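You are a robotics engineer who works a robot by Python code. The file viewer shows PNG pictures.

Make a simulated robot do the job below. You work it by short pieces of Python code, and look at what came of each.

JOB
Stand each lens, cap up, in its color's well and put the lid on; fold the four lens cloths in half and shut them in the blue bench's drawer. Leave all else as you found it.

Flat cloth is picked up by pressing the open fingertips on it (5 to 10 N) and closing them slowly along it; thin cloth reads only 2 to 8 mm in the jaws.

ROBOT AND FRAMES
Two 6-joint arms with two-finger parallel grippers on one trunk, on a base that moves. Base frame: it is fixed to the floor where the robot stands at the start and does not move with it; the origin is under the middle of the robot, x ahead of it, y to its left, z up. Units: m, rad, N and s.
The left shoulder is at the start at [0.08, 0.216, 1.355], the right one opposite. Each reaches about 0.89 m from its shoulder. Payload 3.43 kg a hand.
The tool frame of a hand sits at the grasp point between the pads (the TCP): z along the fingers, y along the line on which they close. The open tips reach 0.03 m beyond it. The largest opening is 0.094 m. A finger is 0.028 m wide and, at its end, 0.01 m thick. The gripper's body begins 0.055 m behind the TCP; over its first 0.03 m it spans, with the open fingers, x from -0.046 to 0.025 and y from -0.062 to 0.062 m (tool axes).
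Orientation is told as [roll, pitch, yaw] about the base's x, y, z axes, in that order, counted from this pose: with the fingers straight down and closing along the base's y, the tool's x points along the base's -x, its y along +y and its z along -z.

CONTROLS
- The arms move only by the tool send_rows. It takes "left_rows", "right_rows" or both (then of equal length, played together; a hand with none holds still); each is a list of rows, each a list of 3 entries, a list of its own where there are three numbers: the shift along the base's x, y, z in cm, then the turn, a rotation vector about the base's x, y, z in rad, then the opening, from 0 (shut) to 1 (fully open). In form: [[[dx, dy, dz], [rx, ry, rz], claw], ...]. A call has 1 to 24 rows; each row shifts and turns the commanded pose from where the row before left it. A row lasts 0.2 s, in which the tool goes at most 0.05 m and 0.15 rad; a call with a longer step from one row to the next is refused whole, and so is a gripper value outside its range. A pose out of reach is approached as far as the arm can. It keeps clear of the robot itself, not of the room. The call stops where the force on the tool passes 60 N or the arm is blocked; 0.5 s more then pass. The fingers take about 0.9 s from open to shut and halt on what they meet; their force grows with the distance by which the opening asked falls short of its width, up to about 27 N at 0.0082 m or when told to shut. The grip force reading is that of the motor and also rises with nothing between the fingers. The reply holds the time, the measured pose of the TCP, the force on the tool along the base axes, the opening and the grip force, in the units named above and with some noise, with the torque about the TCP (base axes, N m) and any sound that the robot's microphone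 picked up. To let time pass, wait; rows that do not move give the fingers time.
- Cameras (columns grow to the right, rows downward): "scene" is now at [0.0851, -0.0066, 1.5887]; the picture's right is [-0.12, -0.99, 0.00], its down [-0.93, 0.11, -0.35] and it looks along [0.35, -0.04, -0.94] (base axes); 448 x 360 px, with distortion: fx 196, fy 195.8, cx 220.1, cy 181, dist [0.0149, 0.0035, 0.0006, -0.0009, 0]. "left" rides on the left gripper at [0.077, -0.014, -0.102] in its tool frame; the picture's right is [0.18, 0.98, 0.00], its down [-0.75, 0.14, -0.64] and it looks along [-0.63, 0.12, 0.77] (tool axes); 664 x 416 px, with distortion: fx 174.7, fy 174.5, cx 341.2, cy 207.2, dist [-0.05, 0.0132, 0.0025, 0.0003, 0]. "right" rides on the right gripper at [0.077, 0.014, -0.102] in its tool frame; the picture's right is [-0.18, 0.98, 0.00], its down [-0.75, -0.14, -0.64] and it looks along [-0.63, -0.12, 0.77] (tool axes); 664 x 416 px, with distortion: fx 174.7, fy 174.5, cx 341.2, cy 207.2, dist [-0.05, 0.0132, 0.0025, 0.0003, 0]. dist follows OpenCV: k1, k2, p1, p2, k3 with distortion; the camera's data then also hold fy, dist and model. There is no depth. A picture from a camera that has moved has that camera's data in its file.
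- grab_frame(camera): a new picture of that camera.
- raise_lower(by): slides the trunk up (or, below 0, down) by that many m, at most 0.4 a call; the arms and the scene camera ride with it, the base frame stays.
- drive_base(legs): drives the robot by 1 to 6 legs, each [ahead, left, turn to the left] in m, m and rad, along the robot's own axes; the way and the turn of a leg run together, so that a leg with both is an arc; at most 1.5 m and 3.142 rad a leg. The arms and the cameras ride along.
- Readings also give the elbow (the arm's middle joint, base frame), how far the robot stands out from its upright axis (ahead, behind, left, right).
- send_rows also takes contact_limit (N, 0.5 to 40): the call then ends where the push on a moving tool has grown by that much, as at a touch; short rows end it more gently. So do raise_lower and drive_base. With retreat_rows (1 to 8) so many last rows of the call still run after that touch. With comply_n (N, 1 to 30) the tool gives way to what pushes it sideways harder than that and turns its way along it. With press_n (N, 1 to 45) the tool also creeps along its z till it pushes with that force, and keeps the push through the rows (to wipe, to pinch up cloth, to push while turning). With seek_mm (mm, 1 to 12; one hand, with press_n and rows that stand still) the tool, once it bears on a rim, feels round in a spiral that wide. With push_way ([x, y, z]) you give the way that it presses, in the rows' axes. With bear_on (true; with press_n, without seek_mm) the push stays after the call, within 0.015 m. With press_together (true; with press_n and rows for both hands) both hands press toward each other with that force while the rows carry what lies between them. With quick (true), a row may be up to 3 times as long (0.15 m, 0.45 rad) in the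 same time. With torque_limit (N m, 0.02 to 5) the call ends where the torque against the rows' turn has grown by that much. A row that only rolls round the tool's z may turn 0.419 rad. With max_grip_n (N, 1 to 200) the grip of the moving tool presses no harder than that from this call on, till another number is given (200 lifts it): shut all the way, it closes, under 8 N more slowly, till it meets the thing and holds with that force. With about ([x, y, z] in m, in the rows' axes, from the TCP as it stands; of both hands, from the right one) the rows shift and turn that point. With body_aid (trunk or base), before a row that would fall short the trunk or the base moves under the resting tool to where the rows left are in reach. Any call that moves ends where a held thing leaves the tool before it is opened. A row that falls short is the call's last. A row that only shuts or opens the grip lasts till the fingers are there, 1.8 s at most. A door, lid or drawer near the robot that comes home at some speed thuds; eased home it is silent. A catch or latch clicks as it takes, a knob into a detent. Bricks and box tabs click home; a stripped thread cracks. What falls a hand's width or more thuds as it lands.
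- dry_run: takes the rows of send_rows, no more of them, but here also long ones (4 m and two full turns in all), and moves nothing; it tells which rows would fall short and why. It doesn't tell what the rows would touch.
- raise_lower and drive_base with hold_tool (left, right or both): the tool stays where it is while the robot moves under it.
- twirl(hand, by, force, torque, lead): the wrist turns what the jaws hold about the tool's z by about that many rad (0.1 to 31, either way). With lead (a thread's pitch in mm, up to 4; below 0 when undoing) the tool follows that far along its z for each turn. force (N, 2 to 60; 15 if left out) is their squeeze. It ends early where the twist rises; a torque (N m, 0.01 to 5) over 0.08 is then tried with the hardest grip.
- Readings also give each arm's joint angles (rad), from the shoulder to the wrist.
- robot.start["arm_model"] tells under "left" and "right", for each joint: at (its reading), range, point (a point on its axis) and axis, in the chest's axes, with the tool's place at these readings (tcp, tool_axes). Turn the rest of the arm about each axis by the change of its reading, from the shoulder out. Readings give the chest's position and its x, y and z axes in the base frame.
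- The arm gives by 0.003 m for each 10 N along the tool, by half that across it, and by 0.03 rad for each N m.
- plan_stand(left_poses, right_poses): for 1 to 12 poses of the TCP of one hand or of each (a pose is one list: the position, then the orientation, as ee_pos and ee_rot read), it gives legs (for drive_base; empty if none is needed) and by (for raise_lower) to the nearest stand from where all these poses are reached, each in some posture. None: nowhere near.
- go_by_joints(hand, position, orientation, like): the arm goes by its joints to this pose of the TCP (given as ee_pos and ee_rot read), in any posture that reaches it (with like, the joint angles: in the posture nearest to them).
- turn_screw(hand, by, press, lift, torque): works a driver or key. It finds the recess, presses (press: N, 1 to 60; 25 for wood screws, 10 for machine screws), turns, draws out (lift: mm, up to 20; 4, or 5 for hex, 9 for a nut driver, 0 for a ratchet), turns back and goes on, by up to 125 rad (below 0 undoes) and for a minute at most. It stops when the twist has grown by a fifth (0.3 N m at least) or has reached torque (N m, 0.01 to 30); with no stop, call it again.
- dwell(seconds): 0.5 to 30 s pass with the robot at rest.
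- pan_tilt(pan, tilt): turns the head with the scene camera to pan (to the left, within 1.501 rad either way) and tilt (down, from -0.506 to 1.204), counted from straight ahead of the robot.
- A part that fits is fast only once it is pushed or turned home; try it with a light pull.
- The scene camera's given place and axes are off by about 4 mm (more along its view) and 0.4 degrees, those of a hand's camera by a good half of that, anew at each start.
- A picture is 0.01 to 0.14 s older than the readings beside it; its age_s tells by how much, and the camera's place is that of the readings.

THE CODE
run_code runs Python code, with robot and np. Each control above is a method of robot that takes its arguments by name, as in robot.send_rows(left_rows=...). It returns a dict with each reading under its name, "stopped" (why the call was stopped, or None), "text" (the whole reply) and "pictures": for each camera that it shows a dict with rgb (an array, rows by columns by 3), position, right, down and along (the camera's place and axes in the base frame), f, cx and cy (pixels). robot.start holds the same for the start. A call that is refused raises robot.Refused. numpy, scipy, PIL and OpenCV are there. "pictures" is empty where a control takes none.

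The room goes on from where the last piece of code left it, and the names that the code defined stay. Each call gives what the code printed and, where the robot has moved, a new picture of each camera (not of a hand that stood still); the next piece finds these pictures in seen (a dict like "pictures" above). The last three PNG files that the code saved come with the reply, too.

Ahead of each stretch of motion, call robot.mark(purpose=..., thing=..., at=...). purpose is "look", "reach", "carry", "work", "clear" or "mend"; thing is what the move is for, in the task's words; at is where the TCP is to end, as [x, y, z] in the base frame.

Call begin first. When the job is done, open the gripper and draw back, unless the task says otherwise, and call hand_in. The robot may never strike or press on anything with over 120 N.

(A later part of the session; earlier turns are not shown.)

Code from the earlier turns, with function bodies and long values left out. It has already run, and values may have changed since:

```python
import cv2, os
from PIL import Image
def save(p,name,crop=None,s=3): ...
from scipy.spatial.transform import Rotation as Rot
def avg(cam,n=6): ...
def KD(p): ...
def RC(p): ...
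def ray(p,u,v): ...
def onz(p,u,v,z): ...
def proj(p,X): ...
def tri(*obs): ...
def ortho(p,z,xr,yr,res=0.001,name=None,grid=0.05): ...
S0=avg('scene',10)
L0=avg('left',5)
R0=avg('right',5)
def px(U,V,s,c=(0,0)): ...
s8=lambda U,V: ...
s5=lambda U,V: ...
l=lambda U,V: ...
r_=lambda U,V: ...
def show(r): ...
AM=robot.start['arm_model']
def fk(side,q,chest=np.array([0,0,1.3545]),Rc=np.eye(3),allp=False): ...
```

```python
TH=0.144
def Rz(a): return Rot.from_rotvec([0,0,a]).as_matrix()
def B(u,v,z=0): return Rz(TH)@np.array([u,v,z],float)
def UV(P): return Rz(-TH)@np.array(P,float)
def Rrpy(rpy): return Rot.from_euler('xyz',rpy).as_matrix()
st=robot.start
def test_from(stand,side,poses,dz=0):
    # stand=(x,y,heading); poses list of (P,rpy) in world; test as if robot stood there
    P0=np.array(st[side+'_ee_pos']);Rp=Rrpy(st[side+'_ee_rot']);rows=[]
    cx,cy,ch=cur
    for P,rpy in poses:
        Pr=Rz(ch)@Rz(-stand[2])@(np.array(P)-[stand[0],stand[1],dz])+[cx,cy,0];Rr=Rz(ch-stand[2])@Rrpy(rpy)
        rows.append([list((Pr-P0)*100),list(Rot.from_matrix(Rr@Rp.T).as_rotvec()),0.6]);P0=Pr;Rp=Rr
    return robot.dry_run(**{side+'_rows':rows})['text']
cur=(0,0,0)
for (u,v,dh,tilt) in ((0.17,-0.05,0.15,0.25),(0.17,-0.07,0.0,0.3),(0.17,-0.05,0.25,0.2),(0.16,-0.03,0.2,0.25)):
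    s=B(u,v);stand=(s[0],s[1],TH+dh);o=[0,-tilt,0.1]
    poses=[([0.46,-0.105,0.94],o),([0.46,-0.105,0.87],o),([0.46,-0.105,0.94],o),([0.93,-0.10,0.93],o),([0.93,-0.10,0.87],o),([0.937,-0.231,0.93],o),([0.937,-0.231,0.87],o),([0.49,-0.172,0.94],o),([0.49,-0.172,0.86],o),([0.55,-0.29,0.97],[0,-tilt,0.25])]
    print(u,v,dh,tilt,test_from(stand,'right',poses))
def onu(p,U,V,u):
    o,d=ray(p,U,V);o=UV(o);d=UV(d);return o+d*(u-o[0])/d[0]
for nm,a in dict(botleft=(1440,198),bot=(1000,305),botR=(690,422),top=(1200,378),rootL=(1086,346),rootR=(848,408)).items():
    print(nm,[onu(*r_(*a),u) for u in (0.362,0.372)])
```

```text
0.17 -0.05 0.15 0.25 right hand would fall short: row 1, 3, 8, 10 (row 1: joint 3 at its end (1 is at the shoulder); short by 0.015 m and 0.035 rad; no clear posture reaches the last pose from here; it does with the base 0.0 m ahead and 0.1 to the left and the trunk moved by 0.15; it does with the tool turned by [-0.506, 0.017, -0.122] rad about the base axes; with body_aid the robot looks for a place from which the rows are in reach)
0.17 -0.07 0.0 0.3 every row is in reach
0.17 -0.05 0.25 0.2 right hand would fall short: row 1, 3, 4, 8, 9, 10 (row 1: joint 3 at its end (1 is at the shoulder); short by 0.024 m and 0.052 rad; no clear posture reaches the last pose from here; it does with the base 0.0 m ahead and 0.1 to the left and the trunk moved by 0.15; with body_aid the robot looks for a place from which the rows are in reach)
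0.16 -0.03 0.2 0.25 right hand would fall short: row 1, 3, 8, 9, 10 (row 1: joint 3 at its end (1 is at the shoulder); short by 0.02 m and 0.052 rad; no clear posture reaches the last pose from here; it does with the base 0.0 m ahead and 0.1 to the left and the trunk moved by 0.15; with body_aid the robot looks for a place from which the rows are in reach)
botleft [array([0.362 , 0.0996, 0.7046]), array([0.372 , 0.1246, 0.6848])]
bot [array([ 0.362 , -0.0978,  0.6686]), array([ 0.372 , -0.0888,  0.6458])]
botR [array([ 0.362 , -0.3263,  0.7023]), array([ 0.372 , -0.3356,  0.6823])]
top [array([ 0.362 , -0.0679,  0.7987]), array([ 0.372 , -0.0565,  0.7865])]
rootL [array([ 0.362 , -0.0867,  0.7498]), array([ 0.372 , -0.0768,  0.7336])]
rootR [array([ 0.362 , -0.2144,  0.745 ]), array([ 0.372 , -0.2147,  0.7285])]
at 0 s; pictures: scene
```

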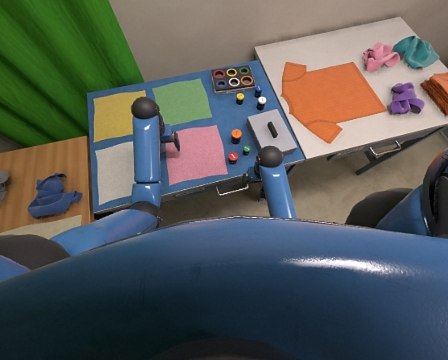

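```python
from scipy.interpolate import PchipInterpolator
from scipy.spatial.transform import Slerp
state=dict(robot.start)
def upd(r,quiet=False):
    for k,v in r.items():
        if k not in('pictures','text'): state[k]=v
    if r.get('pictures'): state.setdefault('pics',{}).update(r['pictures'])
    if not quiet:
        print('t',r.get('clock'),'stopped:',r.get('stopped'))
        known=('clock','left_','right_','trunk travel','robot x','stands out','chest','head pan')
        for ln in r['text'].split('\n'):
            if not ln.startswith(known): print('  *',ln)
        for s in('left','right'):
            print('  ',s,np.array(r[s+'_ee_pos']),'uv',UV(r[s+'_ee_pos'])[:2],'rot',r[s+'_ee_rot'],'F',r[s+'_ft_force'],'w',r[s+'_width'],'g',r[s+'_finger_force'])
    return r
claw={'left':1.0,'right':1.0}
def pos(s): return np.array(state[s+'_ee_pos'],float)
def rot(s): return Rrpy(state[s+'_ee_rot'])
def path(s,wps,rad=0.04):
    """dense path through waypoints (P,R or rpy or None,opening in m or None), corners rounded"""
    Ps=[pos(s)];Rs=[rot(s)];Cs=[claw[s]]
    for w in wps:
        P=w[0];R=w[1] if len(w)>1 else None;c=w[2] if len(w)>2 else None
        Ps.append(Ps[-1] if P is None else np.array(P,float))
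        Rs.append(Rs[-1] if R is None else (np.array(R) if np.ndim(R)==2 else Rrpy(R)))
        Cs.append(Cs[-1] if c is None else min(1,c/0.094))
    return np.array(Ps),Rs,np.array(Cs)
def mkrows(spec,step=0.04,rstep=0.12,blend=0.5,ease=True,nmin=1,tail=0):
    D={s:path(s,w) for s,w in spec.items()}
    n=len(next(iter(D.values()))[0])
    L=np.zeros(n-1)
    for s,(Ps,Rs,Cs) in D.items():
        for i in range(n-1):
            L[i]=max(L[i],np.linalg.norm(Ps[i+1]-Ps[i])/step,np.linalg.norm(Rot.from_matrix(Rs[i+1]@Rs[i].T).as_rotvec())/rstep,1e-3)
    T=np.r_[0,np.cumsum(L)]
    N=max(nmin,int(np.ceil(T[-1]+(1.0 if ease else 0))))
    w=np.ones(N)
    if ease and N>=3: w[0]=0.55;w[-1]=0.45
    ts=np.r_[0,np.cumsum(w)]/w.sum()*T[-1]
    out={}
    for s,(Ps,Rs,Cs) in D.items():
        def at(t):
            # moving average round the corners
            h=min(blend*2,t,T[-1]-t)
            tt=np.clip(np.linspace(t-h,t+h,21),0,T[-1])
            return np.array([np.interp(tt,T,Ps[:,k]).mean() for k in range(3)])
        sl=Slerp(T,Rot.from_matrix(np.array(Rs)))
        PP=[at(t) for t in ts];RR=sl(np.clip(ts,0,T[-1]));CC=np.interp(ts,T,Cs)
        rows=[[[float(x) for x in (PP[i+1]-PP[i])*100],[float(x) for x in (RR[i+1]*RR[i].inv()).as_rotvec()],float(np.clip(CC[i+1],0,1))] for i in range(N)]
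        rows+=[[[0,0,0],[0,0,0],rows[-1][2]]]*tail
        out[s+'_rows']=rows
    return out
def go(left=None,right=None,dry=False,quiet=False,step=0.04,rstep=0.12,blend=0.5,ease=True,nmin=1,tail=0,check=True,**kw):
    spec={s:w for s,w in(('left',left),('right',right)) if w is not None}
    rows=mkrows(spec,step,rstep,blend,ease,nmin,tail)
    N=len(next(iter(rows.values())))
    if dry or check:
        t=robot.dry_run(**{k:v[:24] for k,v in rows.items()})['text']
        if dry: print(N,'rows',t); return rows
        if 'every row is in reach' not in t: raise RuntimeError(t)
    for i in range(0,N,24):
        r=robot.send_rows(**{k:v[i:i+24] for k,v in rows.items()},**kw)
        for k,v in rows.items(): claw[k[:-5]]=v[i:i+24][-1][2]
        upd(r,quiet or (i+24<N and not r['stopped']))
        if r['stopped']: break
    return r
def mark(p,t,a): robot.mark(purpose=p,thing=t,at=[float(x) for x in a])
OL=[0,-0.3,0.10]
P=[0.455,-0.108,0.945]
mark('reach','red lens',P)
go(right=[([0.355,-0.18,0.925],[0,-0.12,0.04],0.08),(P,OL,0.066)]);
```

```text
t 2.1 stopped: None
  * right joints allow a turn about the tool's z of: [2.793, -3.142]
   left [0.5151 0.1649 0.9041] uv [0.5334 0.0893] rot [0.0, 0.0, 0.0] F [0.1, 0.0, 0.1] w 0.094 g 0.1
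   right [ 0.4552 -0.1082  0.9452] uv [ 0.435  -0.1724] rot [0.0, -0.298, 0.101] F [-1.8, -0.7, -2.0] w 0.0651 g 0.0
at 2 s; pictures: scene, right
```

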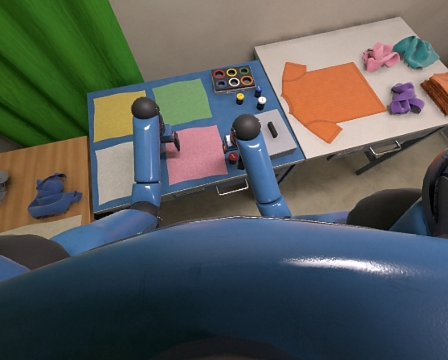

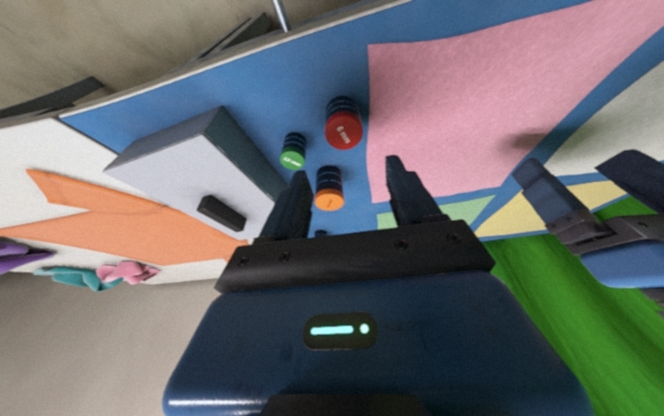

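```python
R1=avg('right',6);S1=avg('scene',8)
save(R1,'a.png',(260,80,420,250),7)
save(R1,'b.png',(40,60,320,280),5)
save(S1,'c.png',(195,50,315,200),8)
```

```text
at 2 s; pictures: a.png, b.png, c.png
```

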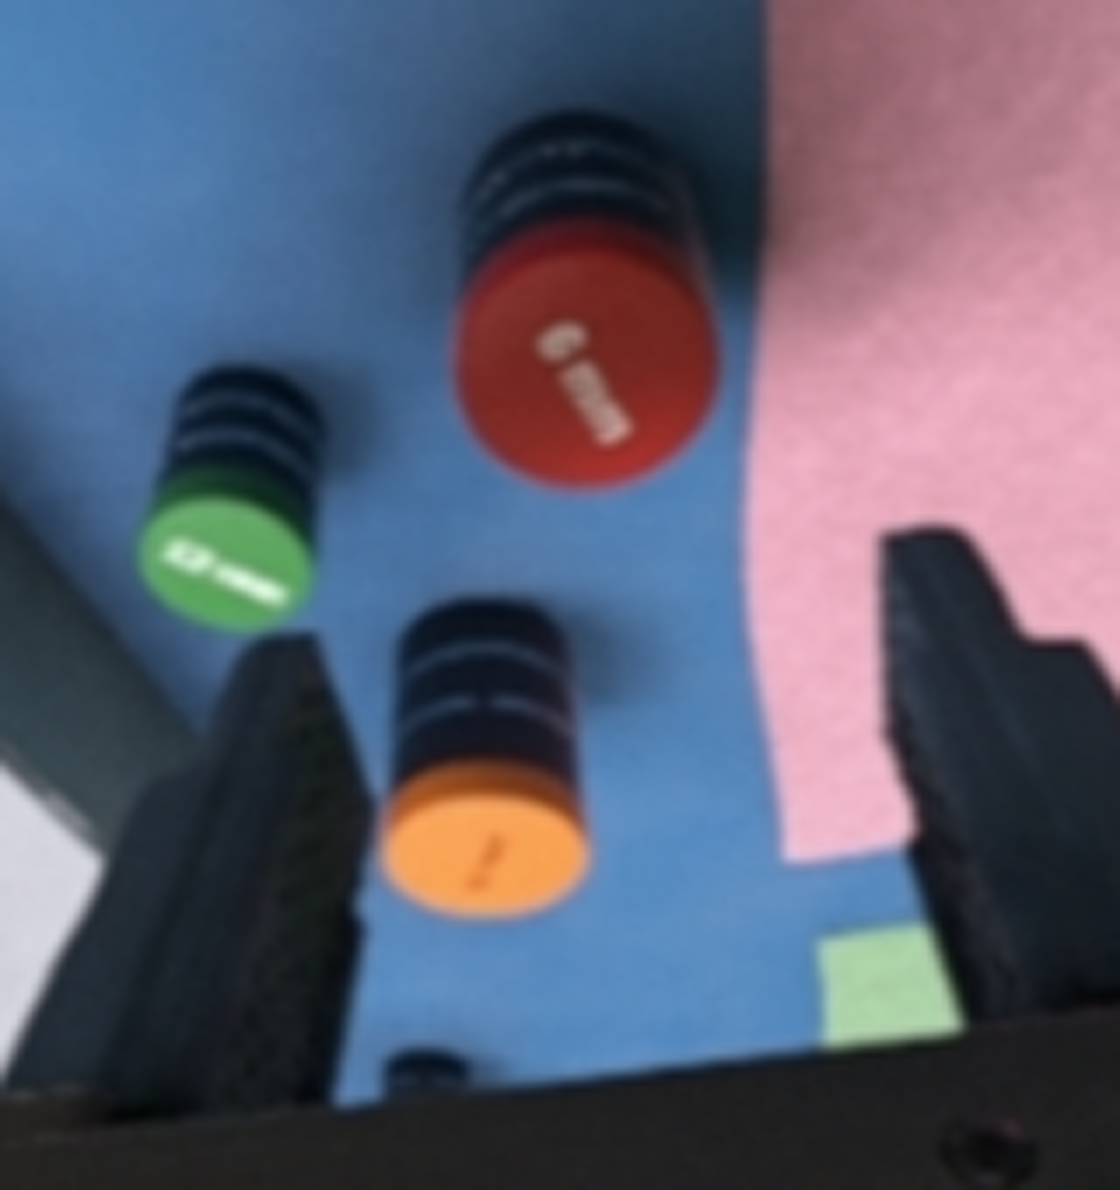

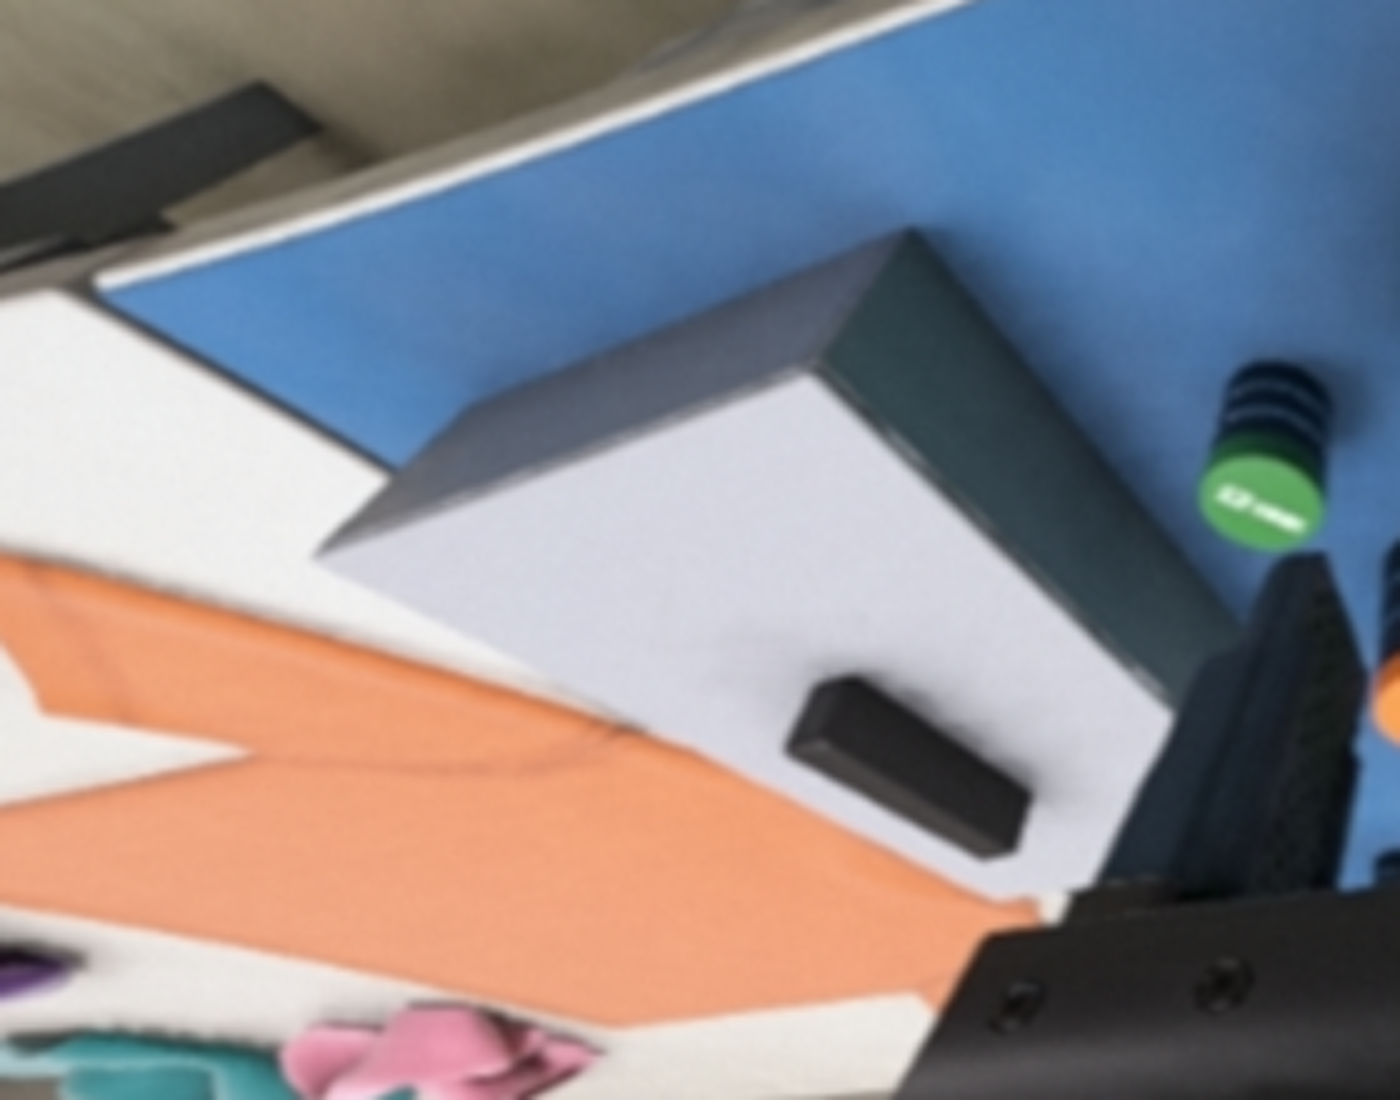

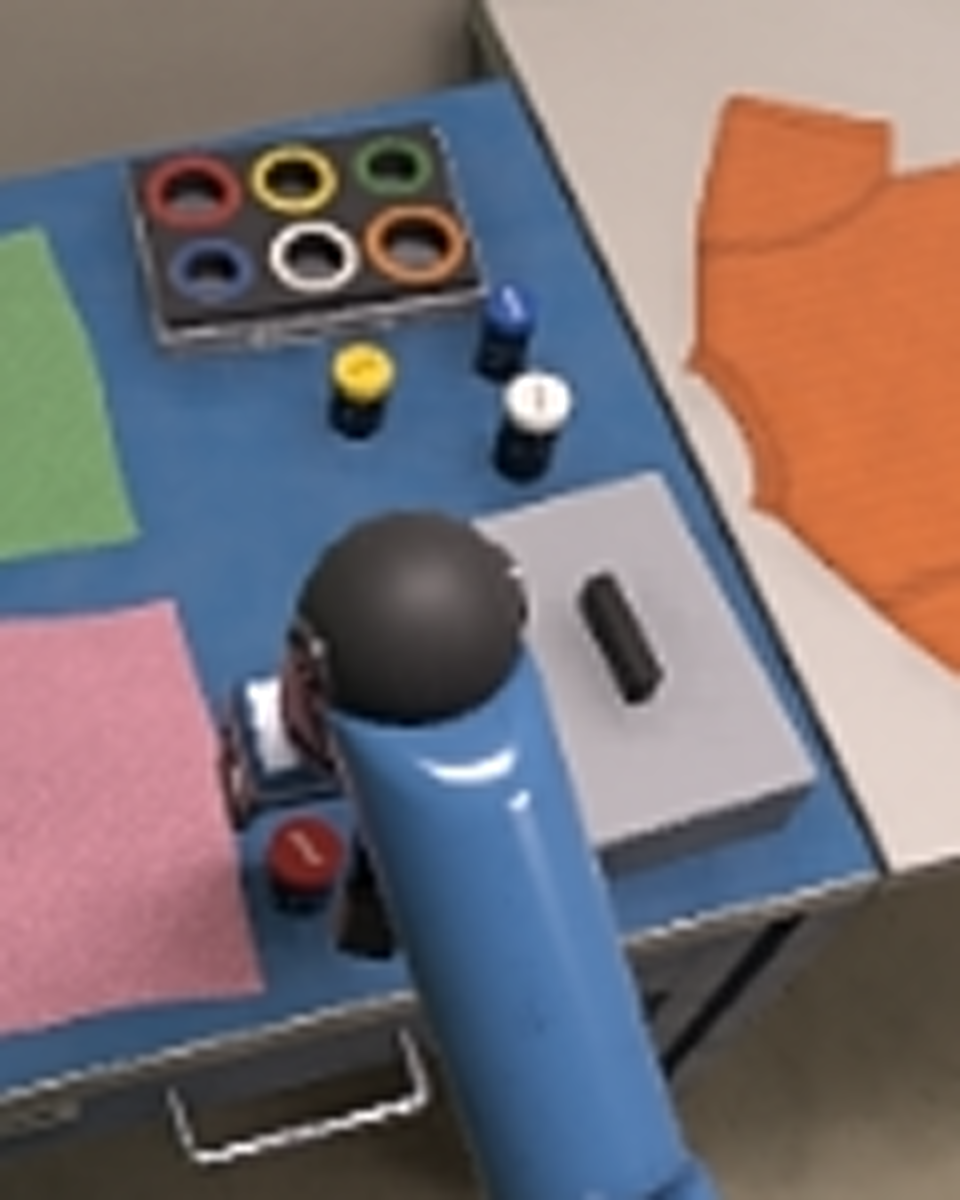

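```python
from scipy.optimize import least_squares
save(R1,'a.png',(340,0,664,260),4.5)
save(S0,'b.png',(85,70,240,215),8)
save(L0,'c.png',(0,110,240,330),6)
```

```text
at 2 s; pictures: a.png, b.png, c.png
```

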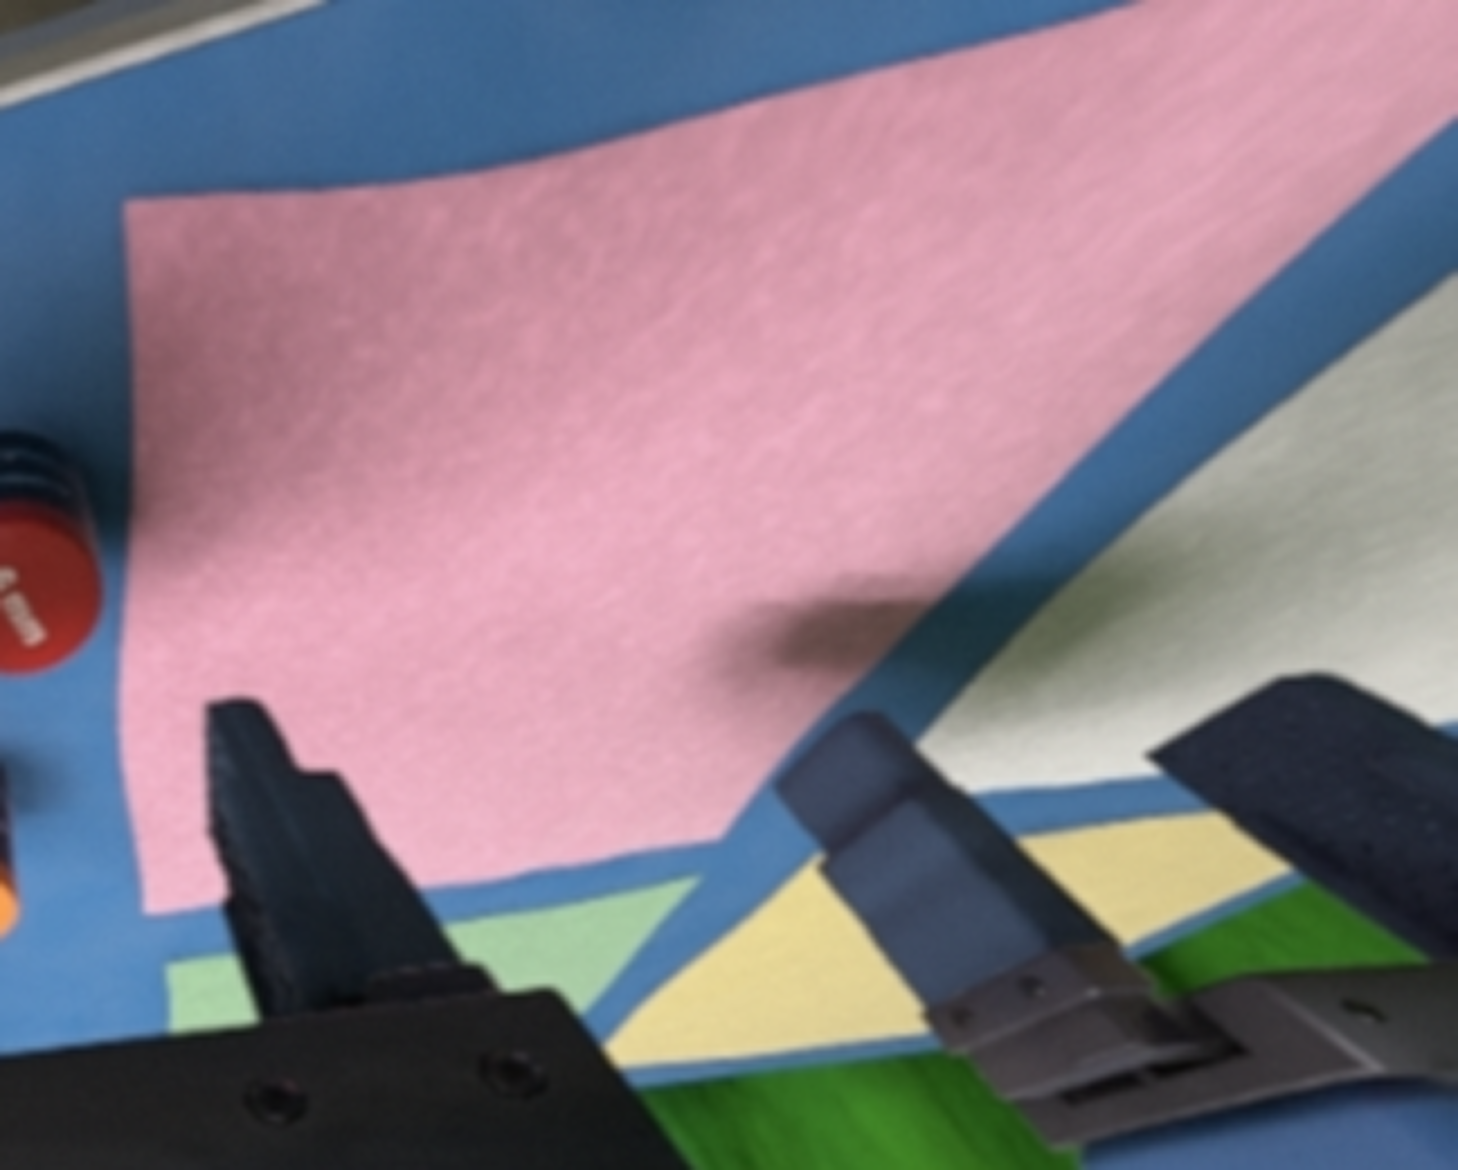

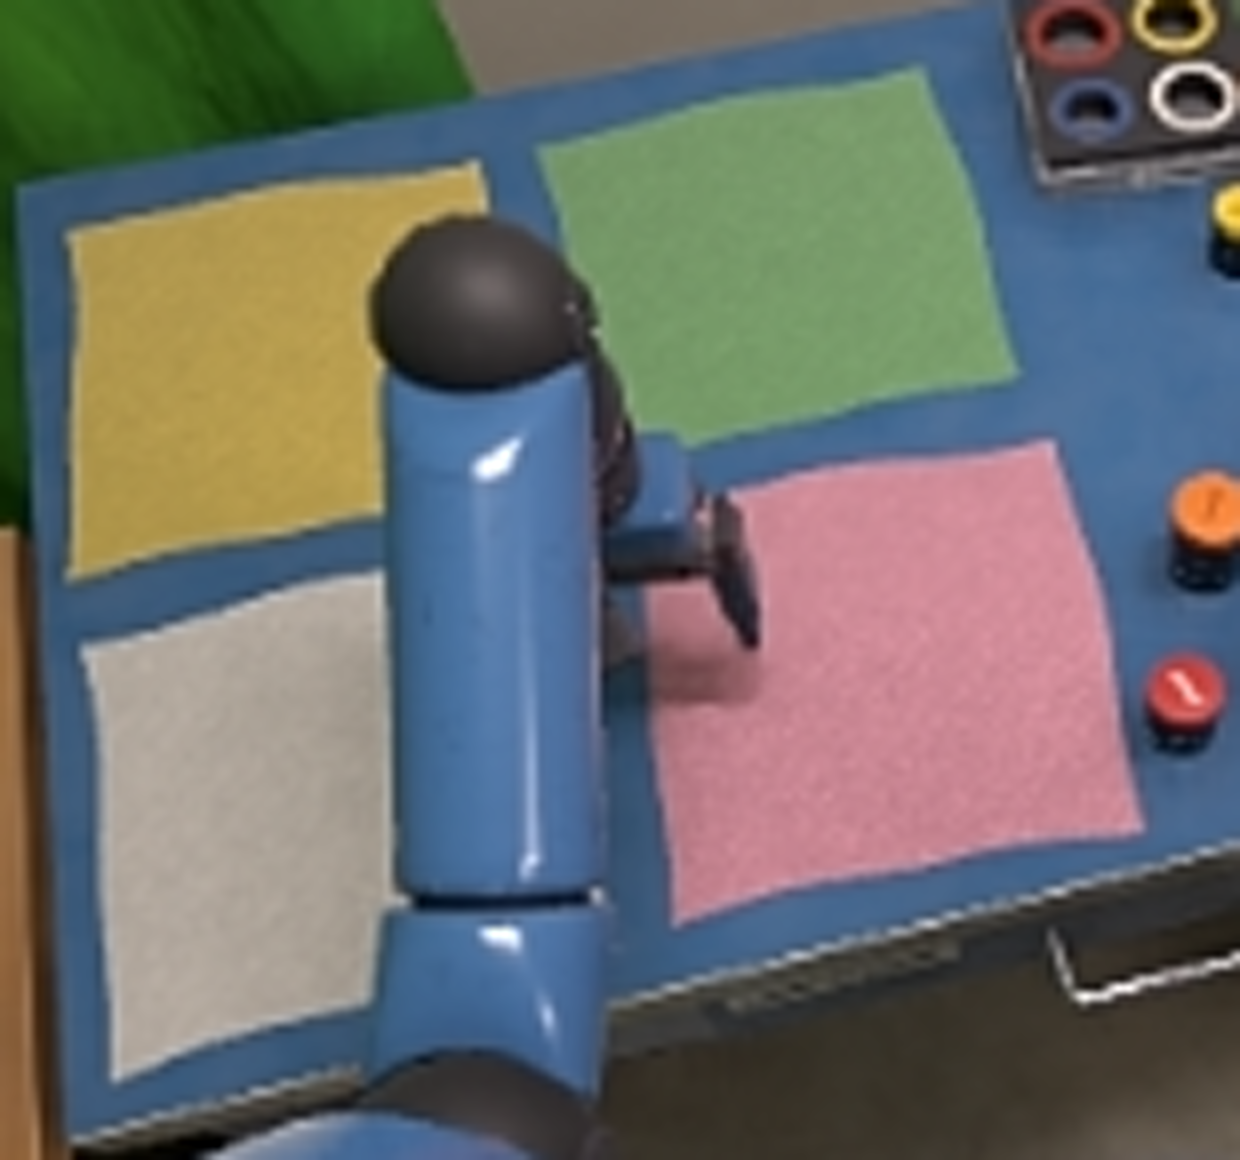

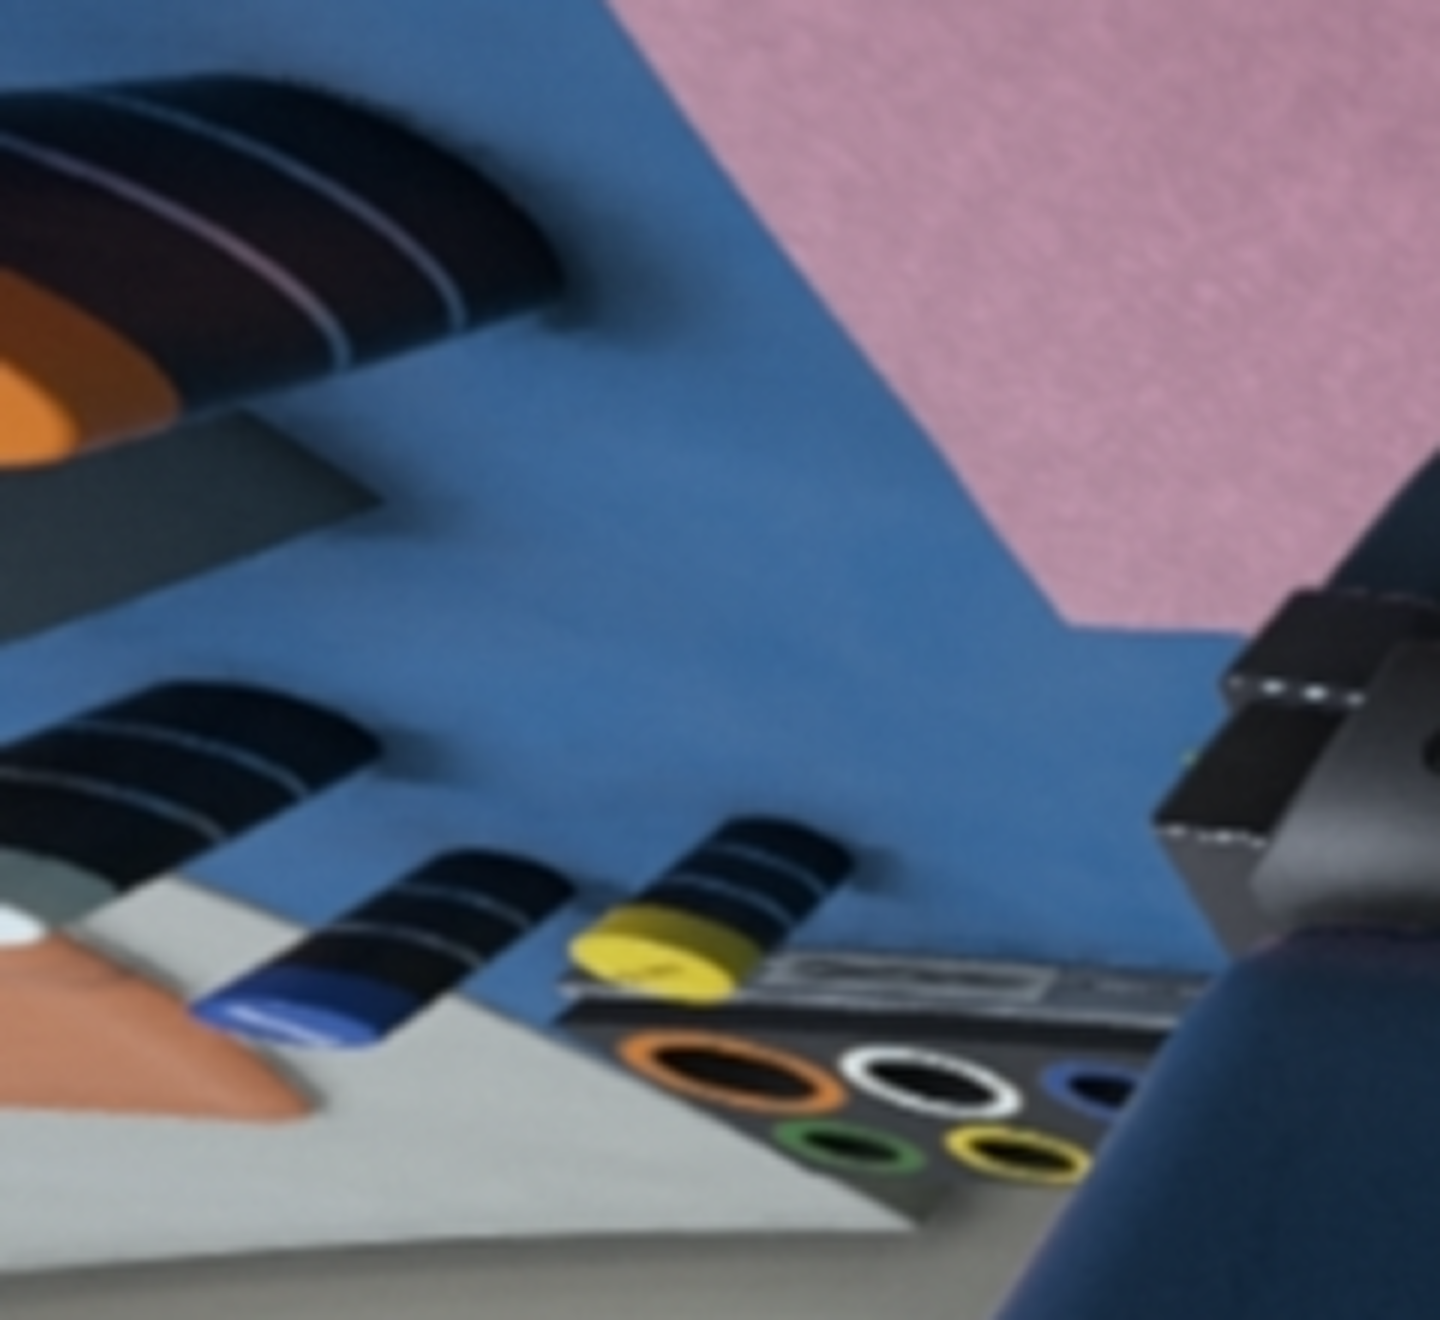

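```python
for p,c in((S0,'scene'),(S1,'scene'),(L0,'left'),(R0,'right'),(R1,'right')): p['cam']=c
CAL={c:np.zeros(6) for c in('scene','left','right')}
def cor(p,cal=None):
    d=(cal or CAL)[p['cam']];R=RC(p);q=dict(p)
    q['position']=np.array(p['position'])+R.T@d[:3]
    R2=Rot.from_rotvec(d[3:]).as_matrix()@R
    q['right'],q['down'],q['along']=R2;return q
def fproj(p,X,d=None):
    R=p.setdefault('_R',RC(p)); d=CAL[p['cam']] if d is None else d
    c=((np.atleast_2d(X)-p['position'])@R.T-d[:3])@Rot.from_rotvec(d[3:]).as_matrix().T
    x=c[:,0]/c[:,2];y=c[:,1]/c[:,2];r2=x*x+y*y;k1,k2,p1,p2,k3=p['dist'];g=1+k1*r2+k2*r2*r2
    return np.stack([p['f']*(x*g+2*p1*x*y+p2*(r2+2*x*x))+p['cx'],p['fy']*(y*g+p1*(r2+2*y*y)+2*p2*x*y)+p['cy']],-1)
sb=lambda U,V:(S0,*px(U,V,8,(85,70)));s18=lambda U,V:(S1,*px(U,V,8,(195,50)))
ra=lambda U,V:(R1,*px(U,V,4.5,(340,0)));r7=lambda U,V:(R1,*px(U,V,7,(260,80)));r5=lambda U,V:(R1,*px(U,V,5,(40,60)))
l6=lambda U,V:(L0,*px(U,V,6,(0,110)));r4=lambda U,V:(R0,*px(U,V,4,(280,0)))
PT={ 'pinkNR':('cloth',[sb(1143,830),ra(124,202)]),
 'pinkFR':('cloth',[sb(1054,440),r7(784,863),l6(1068,626)]),
 'greenNR':('cloth',[sb(1019,376),r7(816,939)]),
 'pinkFL':('cloth',[ra(722,836),l(787,515),r_(1376,668)]),
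 'greenNL':('cloth',[ra(703,875),r_(1360,685)]),
 'whiteFL':('cloth',[sb(81,649),l(1212,519)]),
 'yelNL':('cloth',[sb(67,582),l(1175,558)]),
 'whiteFR':('cloth',[l(862,513),r_(1480,662)]),
 'tabNR':('table',[s8(884,873),r5(98,290),r_(438,598)]),
 'lidbFL':('table',[s8(408,592),l6(384,499)]),
 'lidbNR':('table',[s18(783,826),r5(468,408)]),
 'lidtNR':('lid',[s18(817,778),r5(313,555)]),
 'cred':(None,[s8(306,849),r7(587,368)]),'cgreen':(None,[s8(414,788),r7(227,562)]),'corange':(None,[s8(333,667),r7(486,854)]),
 'cyellow':(None,[s8(363,368),l6(652,968)]),'cblue':(None,[s8(510,301),l6(290,1022)]),
 'worange':('well',[s8(415,243),l6(734,1072)]),'wwhite':('well',[s8(313,257),l6(930,1082)]),'wgreen':('well',[s8(392,166),l6(850,1149)]),'wyellow':('well',[s8(293,178),l6(1020,1154)]),
 'hR':('h',[s8(422,1096),r4(340,600)]),'hL':('h',[s8(204,1158),r4(778,474)]),
}
def BA(PT,verbose=True):
    names=list(PT);groups=sorted({g for g,_ in PT.values() if g and g!='cloth'})
    X0=np.array([tri(*[(cor(p),u,v) for p,u,v in PT[n][1]])[0] for n in names])
    cams=['scene','left','right']
    sig={'scene':np.r_[.003,.003,.005,[.005]*3],'left':np.r_[[.002]*3,[.003]*3],'right':np.r_[[.002]*3,[.003]*3]}
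    g0=[np.mean([X0[i,2] for i,n in enumerate(names) if PT[n][0]==g]) for g in groups]
    def un(x): return {c:x[6*i:6*i+6] for i,c in enumerate(cams)},dict(zip(groups,x[18:18+len(groups)])),x[18+len(groups):].reshape(-1,3)
    def res(x):
        cal,gz,X=un(x);r=[cal[c]/sig[c] for c in cams]
        for i,n in enumerate(names):
            g,obs=PT[n]
            if g: r.append([(X[i,2]-(gz['table']+0.002 if g=='cloth' else gz[g]))/0.0005])
            for p,u,v in obs: r.append((fproj(p,X[i],cal[p['cam']])[0]-[u,v])/(0.3 if p['cam']=='scene' else 0.5))
        return np.concatenate(r)
    s=least_squares(res,np.r_[np.concatenate([CAL[c] for c in cams]),g0,X0.ravel()],loss='soft_l1',x_scale=0.003)
    cal,gz,X=un(s.x);sd=np.sqrt(np.diag(np.linalg.inv(s.jac.T@s.jac)))
    for i,c in enumerate(cams): print(c,cal[c],'sd',sd[6*i:6*i+6])
    print(gz,sd[18:18+len(groups)])
    if verbose:
        for i,n in enumerate(names): print(n,X[i],[np.round(fproj(p,X[i],cal[p['cam']])[0]-[u,v],1).tolist() for p,u,v in PT[n][1]])
    return cal,gz,dict(zip(names,X))
cal,gz,XX=BA(PT);CAL.update(cal)
```

```text
scene [-0.0009 -0.0004  0.0076 -0.0001 -0.0022  0.0008] sd [0.0026 0.0024 0.0045 0.0031 0.0033 0.0025]
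left [ 0.0014  0.0015 -0.001   0.0013 -0.0041 -0.0004] sd [0.0021 0.002  0.0018 0.0032 0.004  0.0022]
right [-0.0011  0.001   0.0009 -0.0034  0.0051  0.0037] sd [0.0019 0.0016 0.0015 0.0038 0.0024 0.002 ]
{'h': np.float64(0.7397250411025337), 'lid': np.float64(0.8739574832656574), 'table': np.float64(0.8175568714346066), 'well': np.float64(0.8463675013690924)} [0.0033 0.0027 0.0024 0.0029]
pinkNR [ 0.399  -0.0766  0.8196] [[0.0, 0.1], [0.0, 0.0]]
pinkFR [ 0.6504 -0.0569  0.8194] [[-0.3, -0.3], [0.1, 0.1], [-0.2, -0.2]]
greenNR [ 0.6954 -0.0434  0.8195] [[0.2, 0.0], [0.2, 0.1]]
pinkFL [0.6242 0.1903 0.8198] [[0.2, -0.2], [0.4, -0.2], [-0.5, 0.4]]
greenNL [0.6541 0.201  0.8196] [[-0.2, 0.1], [0.1, -0.1]]
whiteFL [0.574  0.4837 0.8196] [[-0.1, -0.0], [-0.1, -0.1]]
yelNL [0.6173 0.4942 0.8194] [[0.2, 0.0], [0.2, 0.3]]
whiteFR [0.6147 0.2382 0.8195] [[-0.2, 0.3], [0.1, -0.3]]
tabNR [ 0.4298 -0.4198  0.8174] [[-0.2, -0.3], [-0.5, 0.4], [0.8, -0.3]]
lidbFL [ 0.6374 -0.1949  0.8177] [[0.2, 0.3], [0.1, 0.1]]
lidbNR [ 0.4629 -0.3749  0.8177] [[0.4, -0.1], [0.2, -0.2]]
lidtNR [ 0.4612 -0.3704  0.874 ] [[-0.0, -0.2], [-0.0, -0.1]]
cred [ 0.4553 -0.1041  0.864 ] [[-0.1, 0.2], [-0.1, 0.1]]
cgreen [ 0.4874 -0.1668  0.8592] [[0.0, 0.0], [0.0, 0.0]]
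corange [ 0.5554 -0.1324  0.8753] [[-0.1, 0.0], [-0.1, 0.0]]
cyellow [ 0.7673 -0.183   0.8597] [[-0.1, -0.1], [-0.1, -0.2]]
cblue [ 0.7983 -0.2761  0.8658] [[0.1, 0.3], [0.1, 0.3]]
worange [ 0.8718 -0.2333  0.8464] [[-0.0, -0.0], [-0.0, -0.0]]
wwhite [ 0.868  -0.1694  0.8464] [[-0.0, -0.0], [-0.0, -0.0]]
wgreen [ 0.9366 -0.2295  0.8464] [[-0.0, -0.1], [-0.0, -0.3]]
wyellow [ 0.9326 -0.1665  0.8463] [[0.1, 0.1], [0.0, 0.3]]
hR [ 0.3524 -0.1636  0.7397] [[-0.1, 0.9], [-0.1, 0.2]]
hL [ 0.3362 -0.0379  0.7397] [[0.0, -0.3], [-0.0, -0.1]]
at 2 s; pictures: none, as the robot has not moved
```

```python
from scipy.ndimage import map_coordinates, gaussian_filter1d
def circ(c,n=48,a=None):
    a=np.linspace(0,2*np.pi,n,endpoint=False) if a is None else a
    return np.stack([c[0]+c[3]*np.cos(a),c[1]+c[3]*np.sin(a),np.full(len(a),c[2])],-1)
def lin(p):
    if '_lin' not in p: p['_lin']=(p['rgb'].astype(np.float32)/255)
    return p['_lin']
def edges(p,c,w=2.0,n=48,ang=None,thr=0.03,sign=0):
    a=np.linspace(0,2*np.pi,n,endpoint=False) if ang is None else ang
    uv=fproj(p,circ(c,a=a));t=fproj(p,circ(c,a=a+0.01))-uv;t/=np.linalg.norm(t,axis=1)[:,None]
    nr=np.stack([t[:,1],-t[:,0]],-1);cc=fproj(p,c[:3]);nr*=np.sign(((uv-cc)*nr).sum(1))[:,None]
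    s=np.arange(-w,w+.01,0.1);im=lin(p);out=[]
    for q,nn in zip(uv,nr):
        pts=q+s[:,None]*nn
        if pts.min()<1 or pts[:,0].max()>im.shape[1]-2 or pts[:,1].max()>im.shape[0]-2: continue
        pr=np.stack([map_coordinates(im[...,k],[pts[:,1],pts[:,0]],order=1) for k in range(3)],-1)
        d=gaussian_filter1d(pr,4,axis=0,order=1,mode='nearest')*10
        g=np.linalg.norm(d,axis=1)
        if sign: g=g*(sign*d.sum(1)>0)
        i=g.argmax()
        if 1<i<len(s)-2 and g[i]>thr: out.append(pts[i])
    return np.array(out)
def cres(p,c,E,d=None):
    # pixel distance of edge points E from circle c
    uv=fproj(p,circ(c,180),d);i=((E[:,None]-uv[None])**2).sum(-1).argmin(1)
    t=uv[(i+1)%180]-uv[i-1];t/=np.linalg.norm(t,axis=1)[:,None];e=E-uv[i]
    return e[:,0]*t[:,1]-e[:,1]*t[:,0]
def fitc(ps,c,free=(0,1,3),w=2.0,it=3,**kw):
    c=np.array(c,float);free=list(free)
    for k in range(it):
        Es=[edges(p,c,w if k<it-1 else min(w,1.5),**kw) for p in ps]
        def res(x):
            cc=c.copy();cc[free]=x;return np.concatenate([cres(p,cc,E) for p,E in zip(ps,Es) if len(E)])
        s=least_squares(res,c[free],loss='cauchy',f_scale=0.3,x_scale=0.001);c[free]=s.x
    return c,Es,float(np.median(abs(s.fun)))
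def overlay(p,cs,name,crop=None,s=6,pts=(),lines=(),m=25):
    if crop is None:
        uv=np.concatenate([fproj(p,circ(c)) for c in cs]);H,W=p['rgb'].shape[:2]
        crop=(int(max(0,uv[:,0].min()-m)),int(max(0,uv[:,1].min()-m)),int(min(W,uv[:,0].max()+m)),int(min(H,uv[:,1].max()+m)))
        s=min(10,1100/max(crop[2]-crop[0],crop[3]-crop[1]))
    im=cv2.resize(p['rgb'][crop[1]:crop[3],crop[0]:crop[2]],None,fx=s,fy=s,interpolation=cv2.INTER_CUBIC)
    f=lambda uv:np.round((uv-crop[:2]+.5)*s-.5).astype(np.int32)
    for c in cs:
        for q in f(fproj(p,circ(c,40))): cv2.circle(im,tuple(int(x) for x in q),1,(0,255,255),-1)
    for X in pts: cv2.drawMarker(im,tuple(int(x) for x in f(fproj(p,X))[0]),(255,0,255),0,10,1)
    for Ls in lines:
        Ls=np.array(Ls);Q=np.concatenate([np.linspace(a,b,12) for a,b in zip(Ls[:-1],Ls[1:])]);cv2.polylines(im,[f(fproj(p,Q))],False,(0,255,255),1)
    Image.fromarray(im).save(name);print(name,'crop',crop,'s',s)
ZT=0.8175
LENS={}
for n,r0 in(('red',.0195),('green',.014),('orange',.021)):
    c,E,e=fitc([R1],np.r_[XX['c'+n],r0]);LENS[n]=c;print(n,c,len(E[0]),e)
for n,X,r0 in(('yellow',XX['cyellow'],.017),('blue',XX['cblue'],.014),('white',onz(cor(S0),*s8(538,400)[1:],0.873),.017)):
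    c,E,e=fitc([S0],np.r_[X,r0],w=1.5);LENS[n]=c;print(n,c,len(E[0]),e)
WELL={}
for n,U,V,r0 in(('red',194,190,.03),('yellow',293,178,.027),('green',392,166,.024),('blue',211,270,.025),('white',313,257,.027),('orange',415,243,.031)):
    X=onz(cor(S0),*s8(U,V)[1:],0.8464);c,E,e=fitc([S0],np.r_[X,r0],w=1.2,sign=-1);WELL[n]=c
    c2,E2,e2=fitc([S0],np.r_[c[:3],c[3]-0.009],w=1.2,sign=1,free=(3,));print('well',n,c,len(E[0]),e,'inner',c2[3])
overlay(R1,[LENS[n] for n in('red','green','orange')]+[np.r_[LENS[n][:2],ZT,LENS[n][3]] for n in('red','green','orange')],'a.png')
overlay(S0,list(WELL.values())+[LENS[n] for n in('yellow','blue','white')]+[np.r_[LENS[n][:2],ZT,LENS[n][3]] for n in('yellow','blue','white')],'b.png',m=10)
```

```text
red [ 0.4568 -0.1041  0.864   0.0189] 48 0.11918361979978646
green [ 0.4886 -0.1673  0.8592  0.0142] 48 0.18789362602108883
orange [ 0.5575 -0.1328  0.8753  0.0212] 48 0.11123113130439113
yellow [ 0.7658 -0.1833  0.8597  0.0174] 48 0.120032654858329
blue [ 0.7954 -0.2719  0.8658  0.0111] 48 0.21476070764804883
white [ 0.7197 -0.2755  0.873   0.0184] 48 0.19193987406314345
well red [ 0.9293 -0.1027  0.8464  0.0294] 48 0.10183940482538634 inner 0.019015623267624734
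well yellow [ 0.9328 -0.1668  0.8464  0.0264] 48 0.0985367579103995 inner 0.01719109600477806
well green [ 0.9365 -0.2302  0.8464  0.0246] 48 0.1025483998227273 inner 0.014306332071971368
well blue [ 0.8651 -0.1061  0.8464  0.0261] 48 0.10062314454475706 inner 0.014950717231297341
well white [ 0.8686 -0.17    0.8464  0.0275] 48 0.0887082049165609 inner 0.018538836089485027
well orange [ 0.872  -0.2336  0.8464  0.0305] 48 0.10091313933095408 inner 0.021256949004703013
a.png crop (254, 67, 387, 235) s 6.5476190476190474
b.png crop (202, 56, 275, 121) s 10
at 2 s; pictures: a.png, b.png
```

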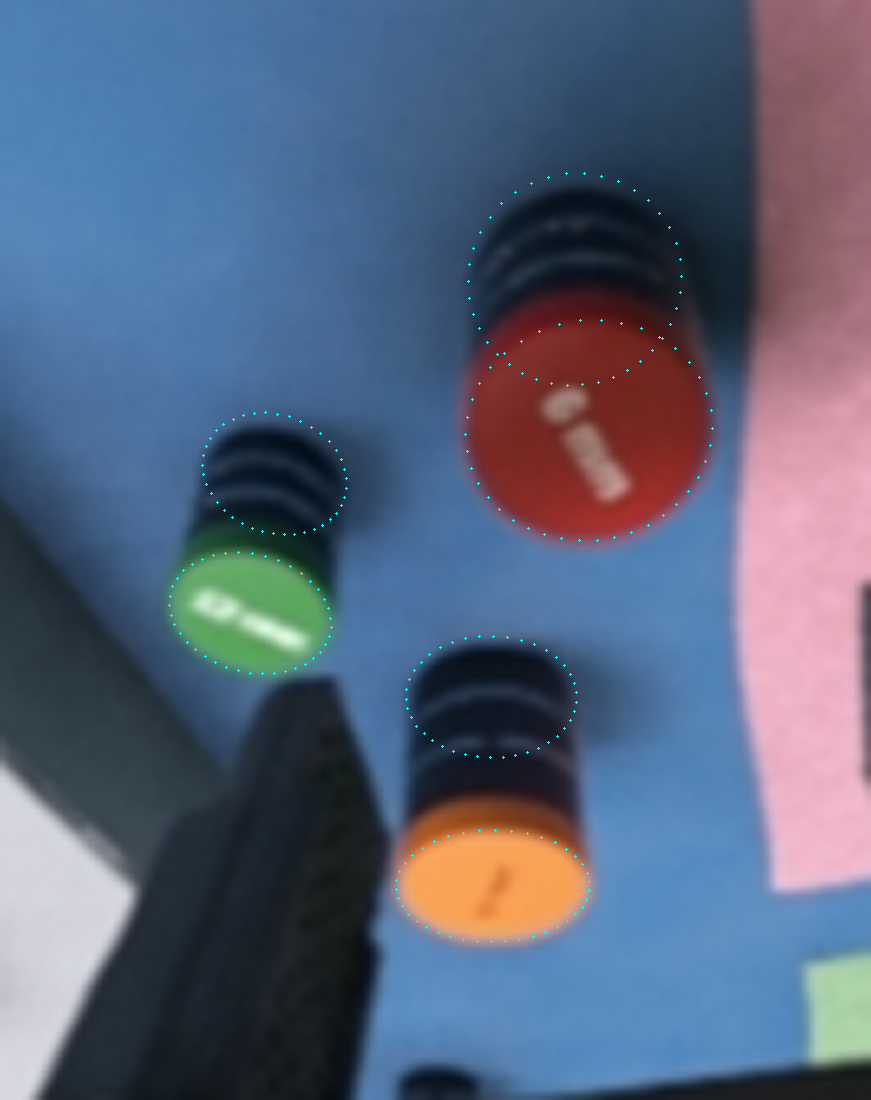

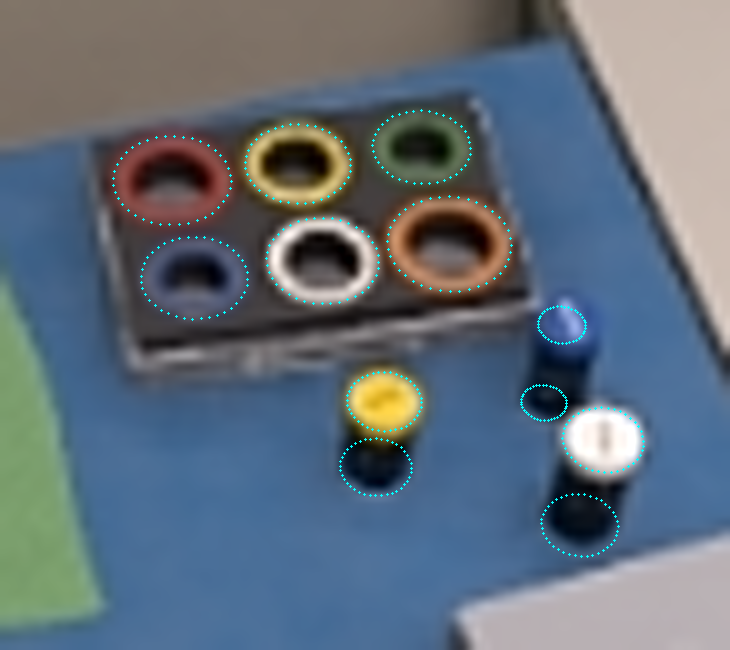

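```python
def zt(o): return (o if np.ndim(o)==2 else Rrpy(o))@np.array([0,0,-1.])
def Tool(o): return (o if np.ndim(o)==2 else Rrpy(o))@np.diag([-1,1,-1.])
def grasp_tcp(c,o,depth=0.014): return np.r_[c[:2],c[2]-depth+0.0067]-0.023*zt(o)
def grip(s,w,n=1,**kw):
    ss=[s] if isinstance(s,str) else s
    r=robot.send_rows(**{a+'_rows':[[[0,0,0],[0,0,0],min(1,w/0.094)]]*n for a in ss},**kw)
    for a in ss: claw[a]=min(1,w/0.094)
    return upd(r)
def shot(cam,n=4):
    p=avg(cam,n);p['cam']=cam
    if cam!='scene':
        # tool pose belonging to this picture
        p['tcp']=pos(cam);p['T']=Tool(rot(cam))
    return p
G=grasp_tcp(LENS['red'],OL,0.015);print(G)
mark('reach','red lens',G)
go(right=[(G+[0,0,0.025],OL,0.06),(G,OL,0.058)],step=0.03)
R2=shot('right')
c,E,e=fitc([R2],LENS['red'],w=3);print(c,e)
c,E,e=fitc([R1,R2],c,free=(0,1,2,3));print(c,e)
overlay(R2,[c,np.r_[c[:2],ZT,c[3]]],'a.png',m=60,pts=[R2['tcp']+R2['T']@[a,b*state['right_width']/2,0.03] for a in(-.014,.014) for b in(-1,1)])
```

```text
[ 0.4501 -0.1047  0.8777]
t 3.3 stopped: None
  * right joints allow a turn about the tool's z of: [2.793, -3.142]
   left [0.5152 0.1649 0.9041] uv [0.5335 0.0893] rot [0.0, 0.0, 0.0] F [0.2, -0.1, 0.0] w 0.094 g 0.2
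   right [ 0.4495 -0.1043  0.8767] uv [ 0.4299 -0.1677] rot [-0.004, -0.304, 0.101] F [0.5, -0.7, -1.0] w 0.0581 g 0.1
[ 0.4553 -0.1039  0.864   0.0187] 0.1878818728614136
[ 0.4586 -0.104   0.8613  0.0192] 0.13589516392809858
a.png crop (260, 76, 427, 262) s 5.913978494623656
at 3 s; pictures: scene, right, a.png
```

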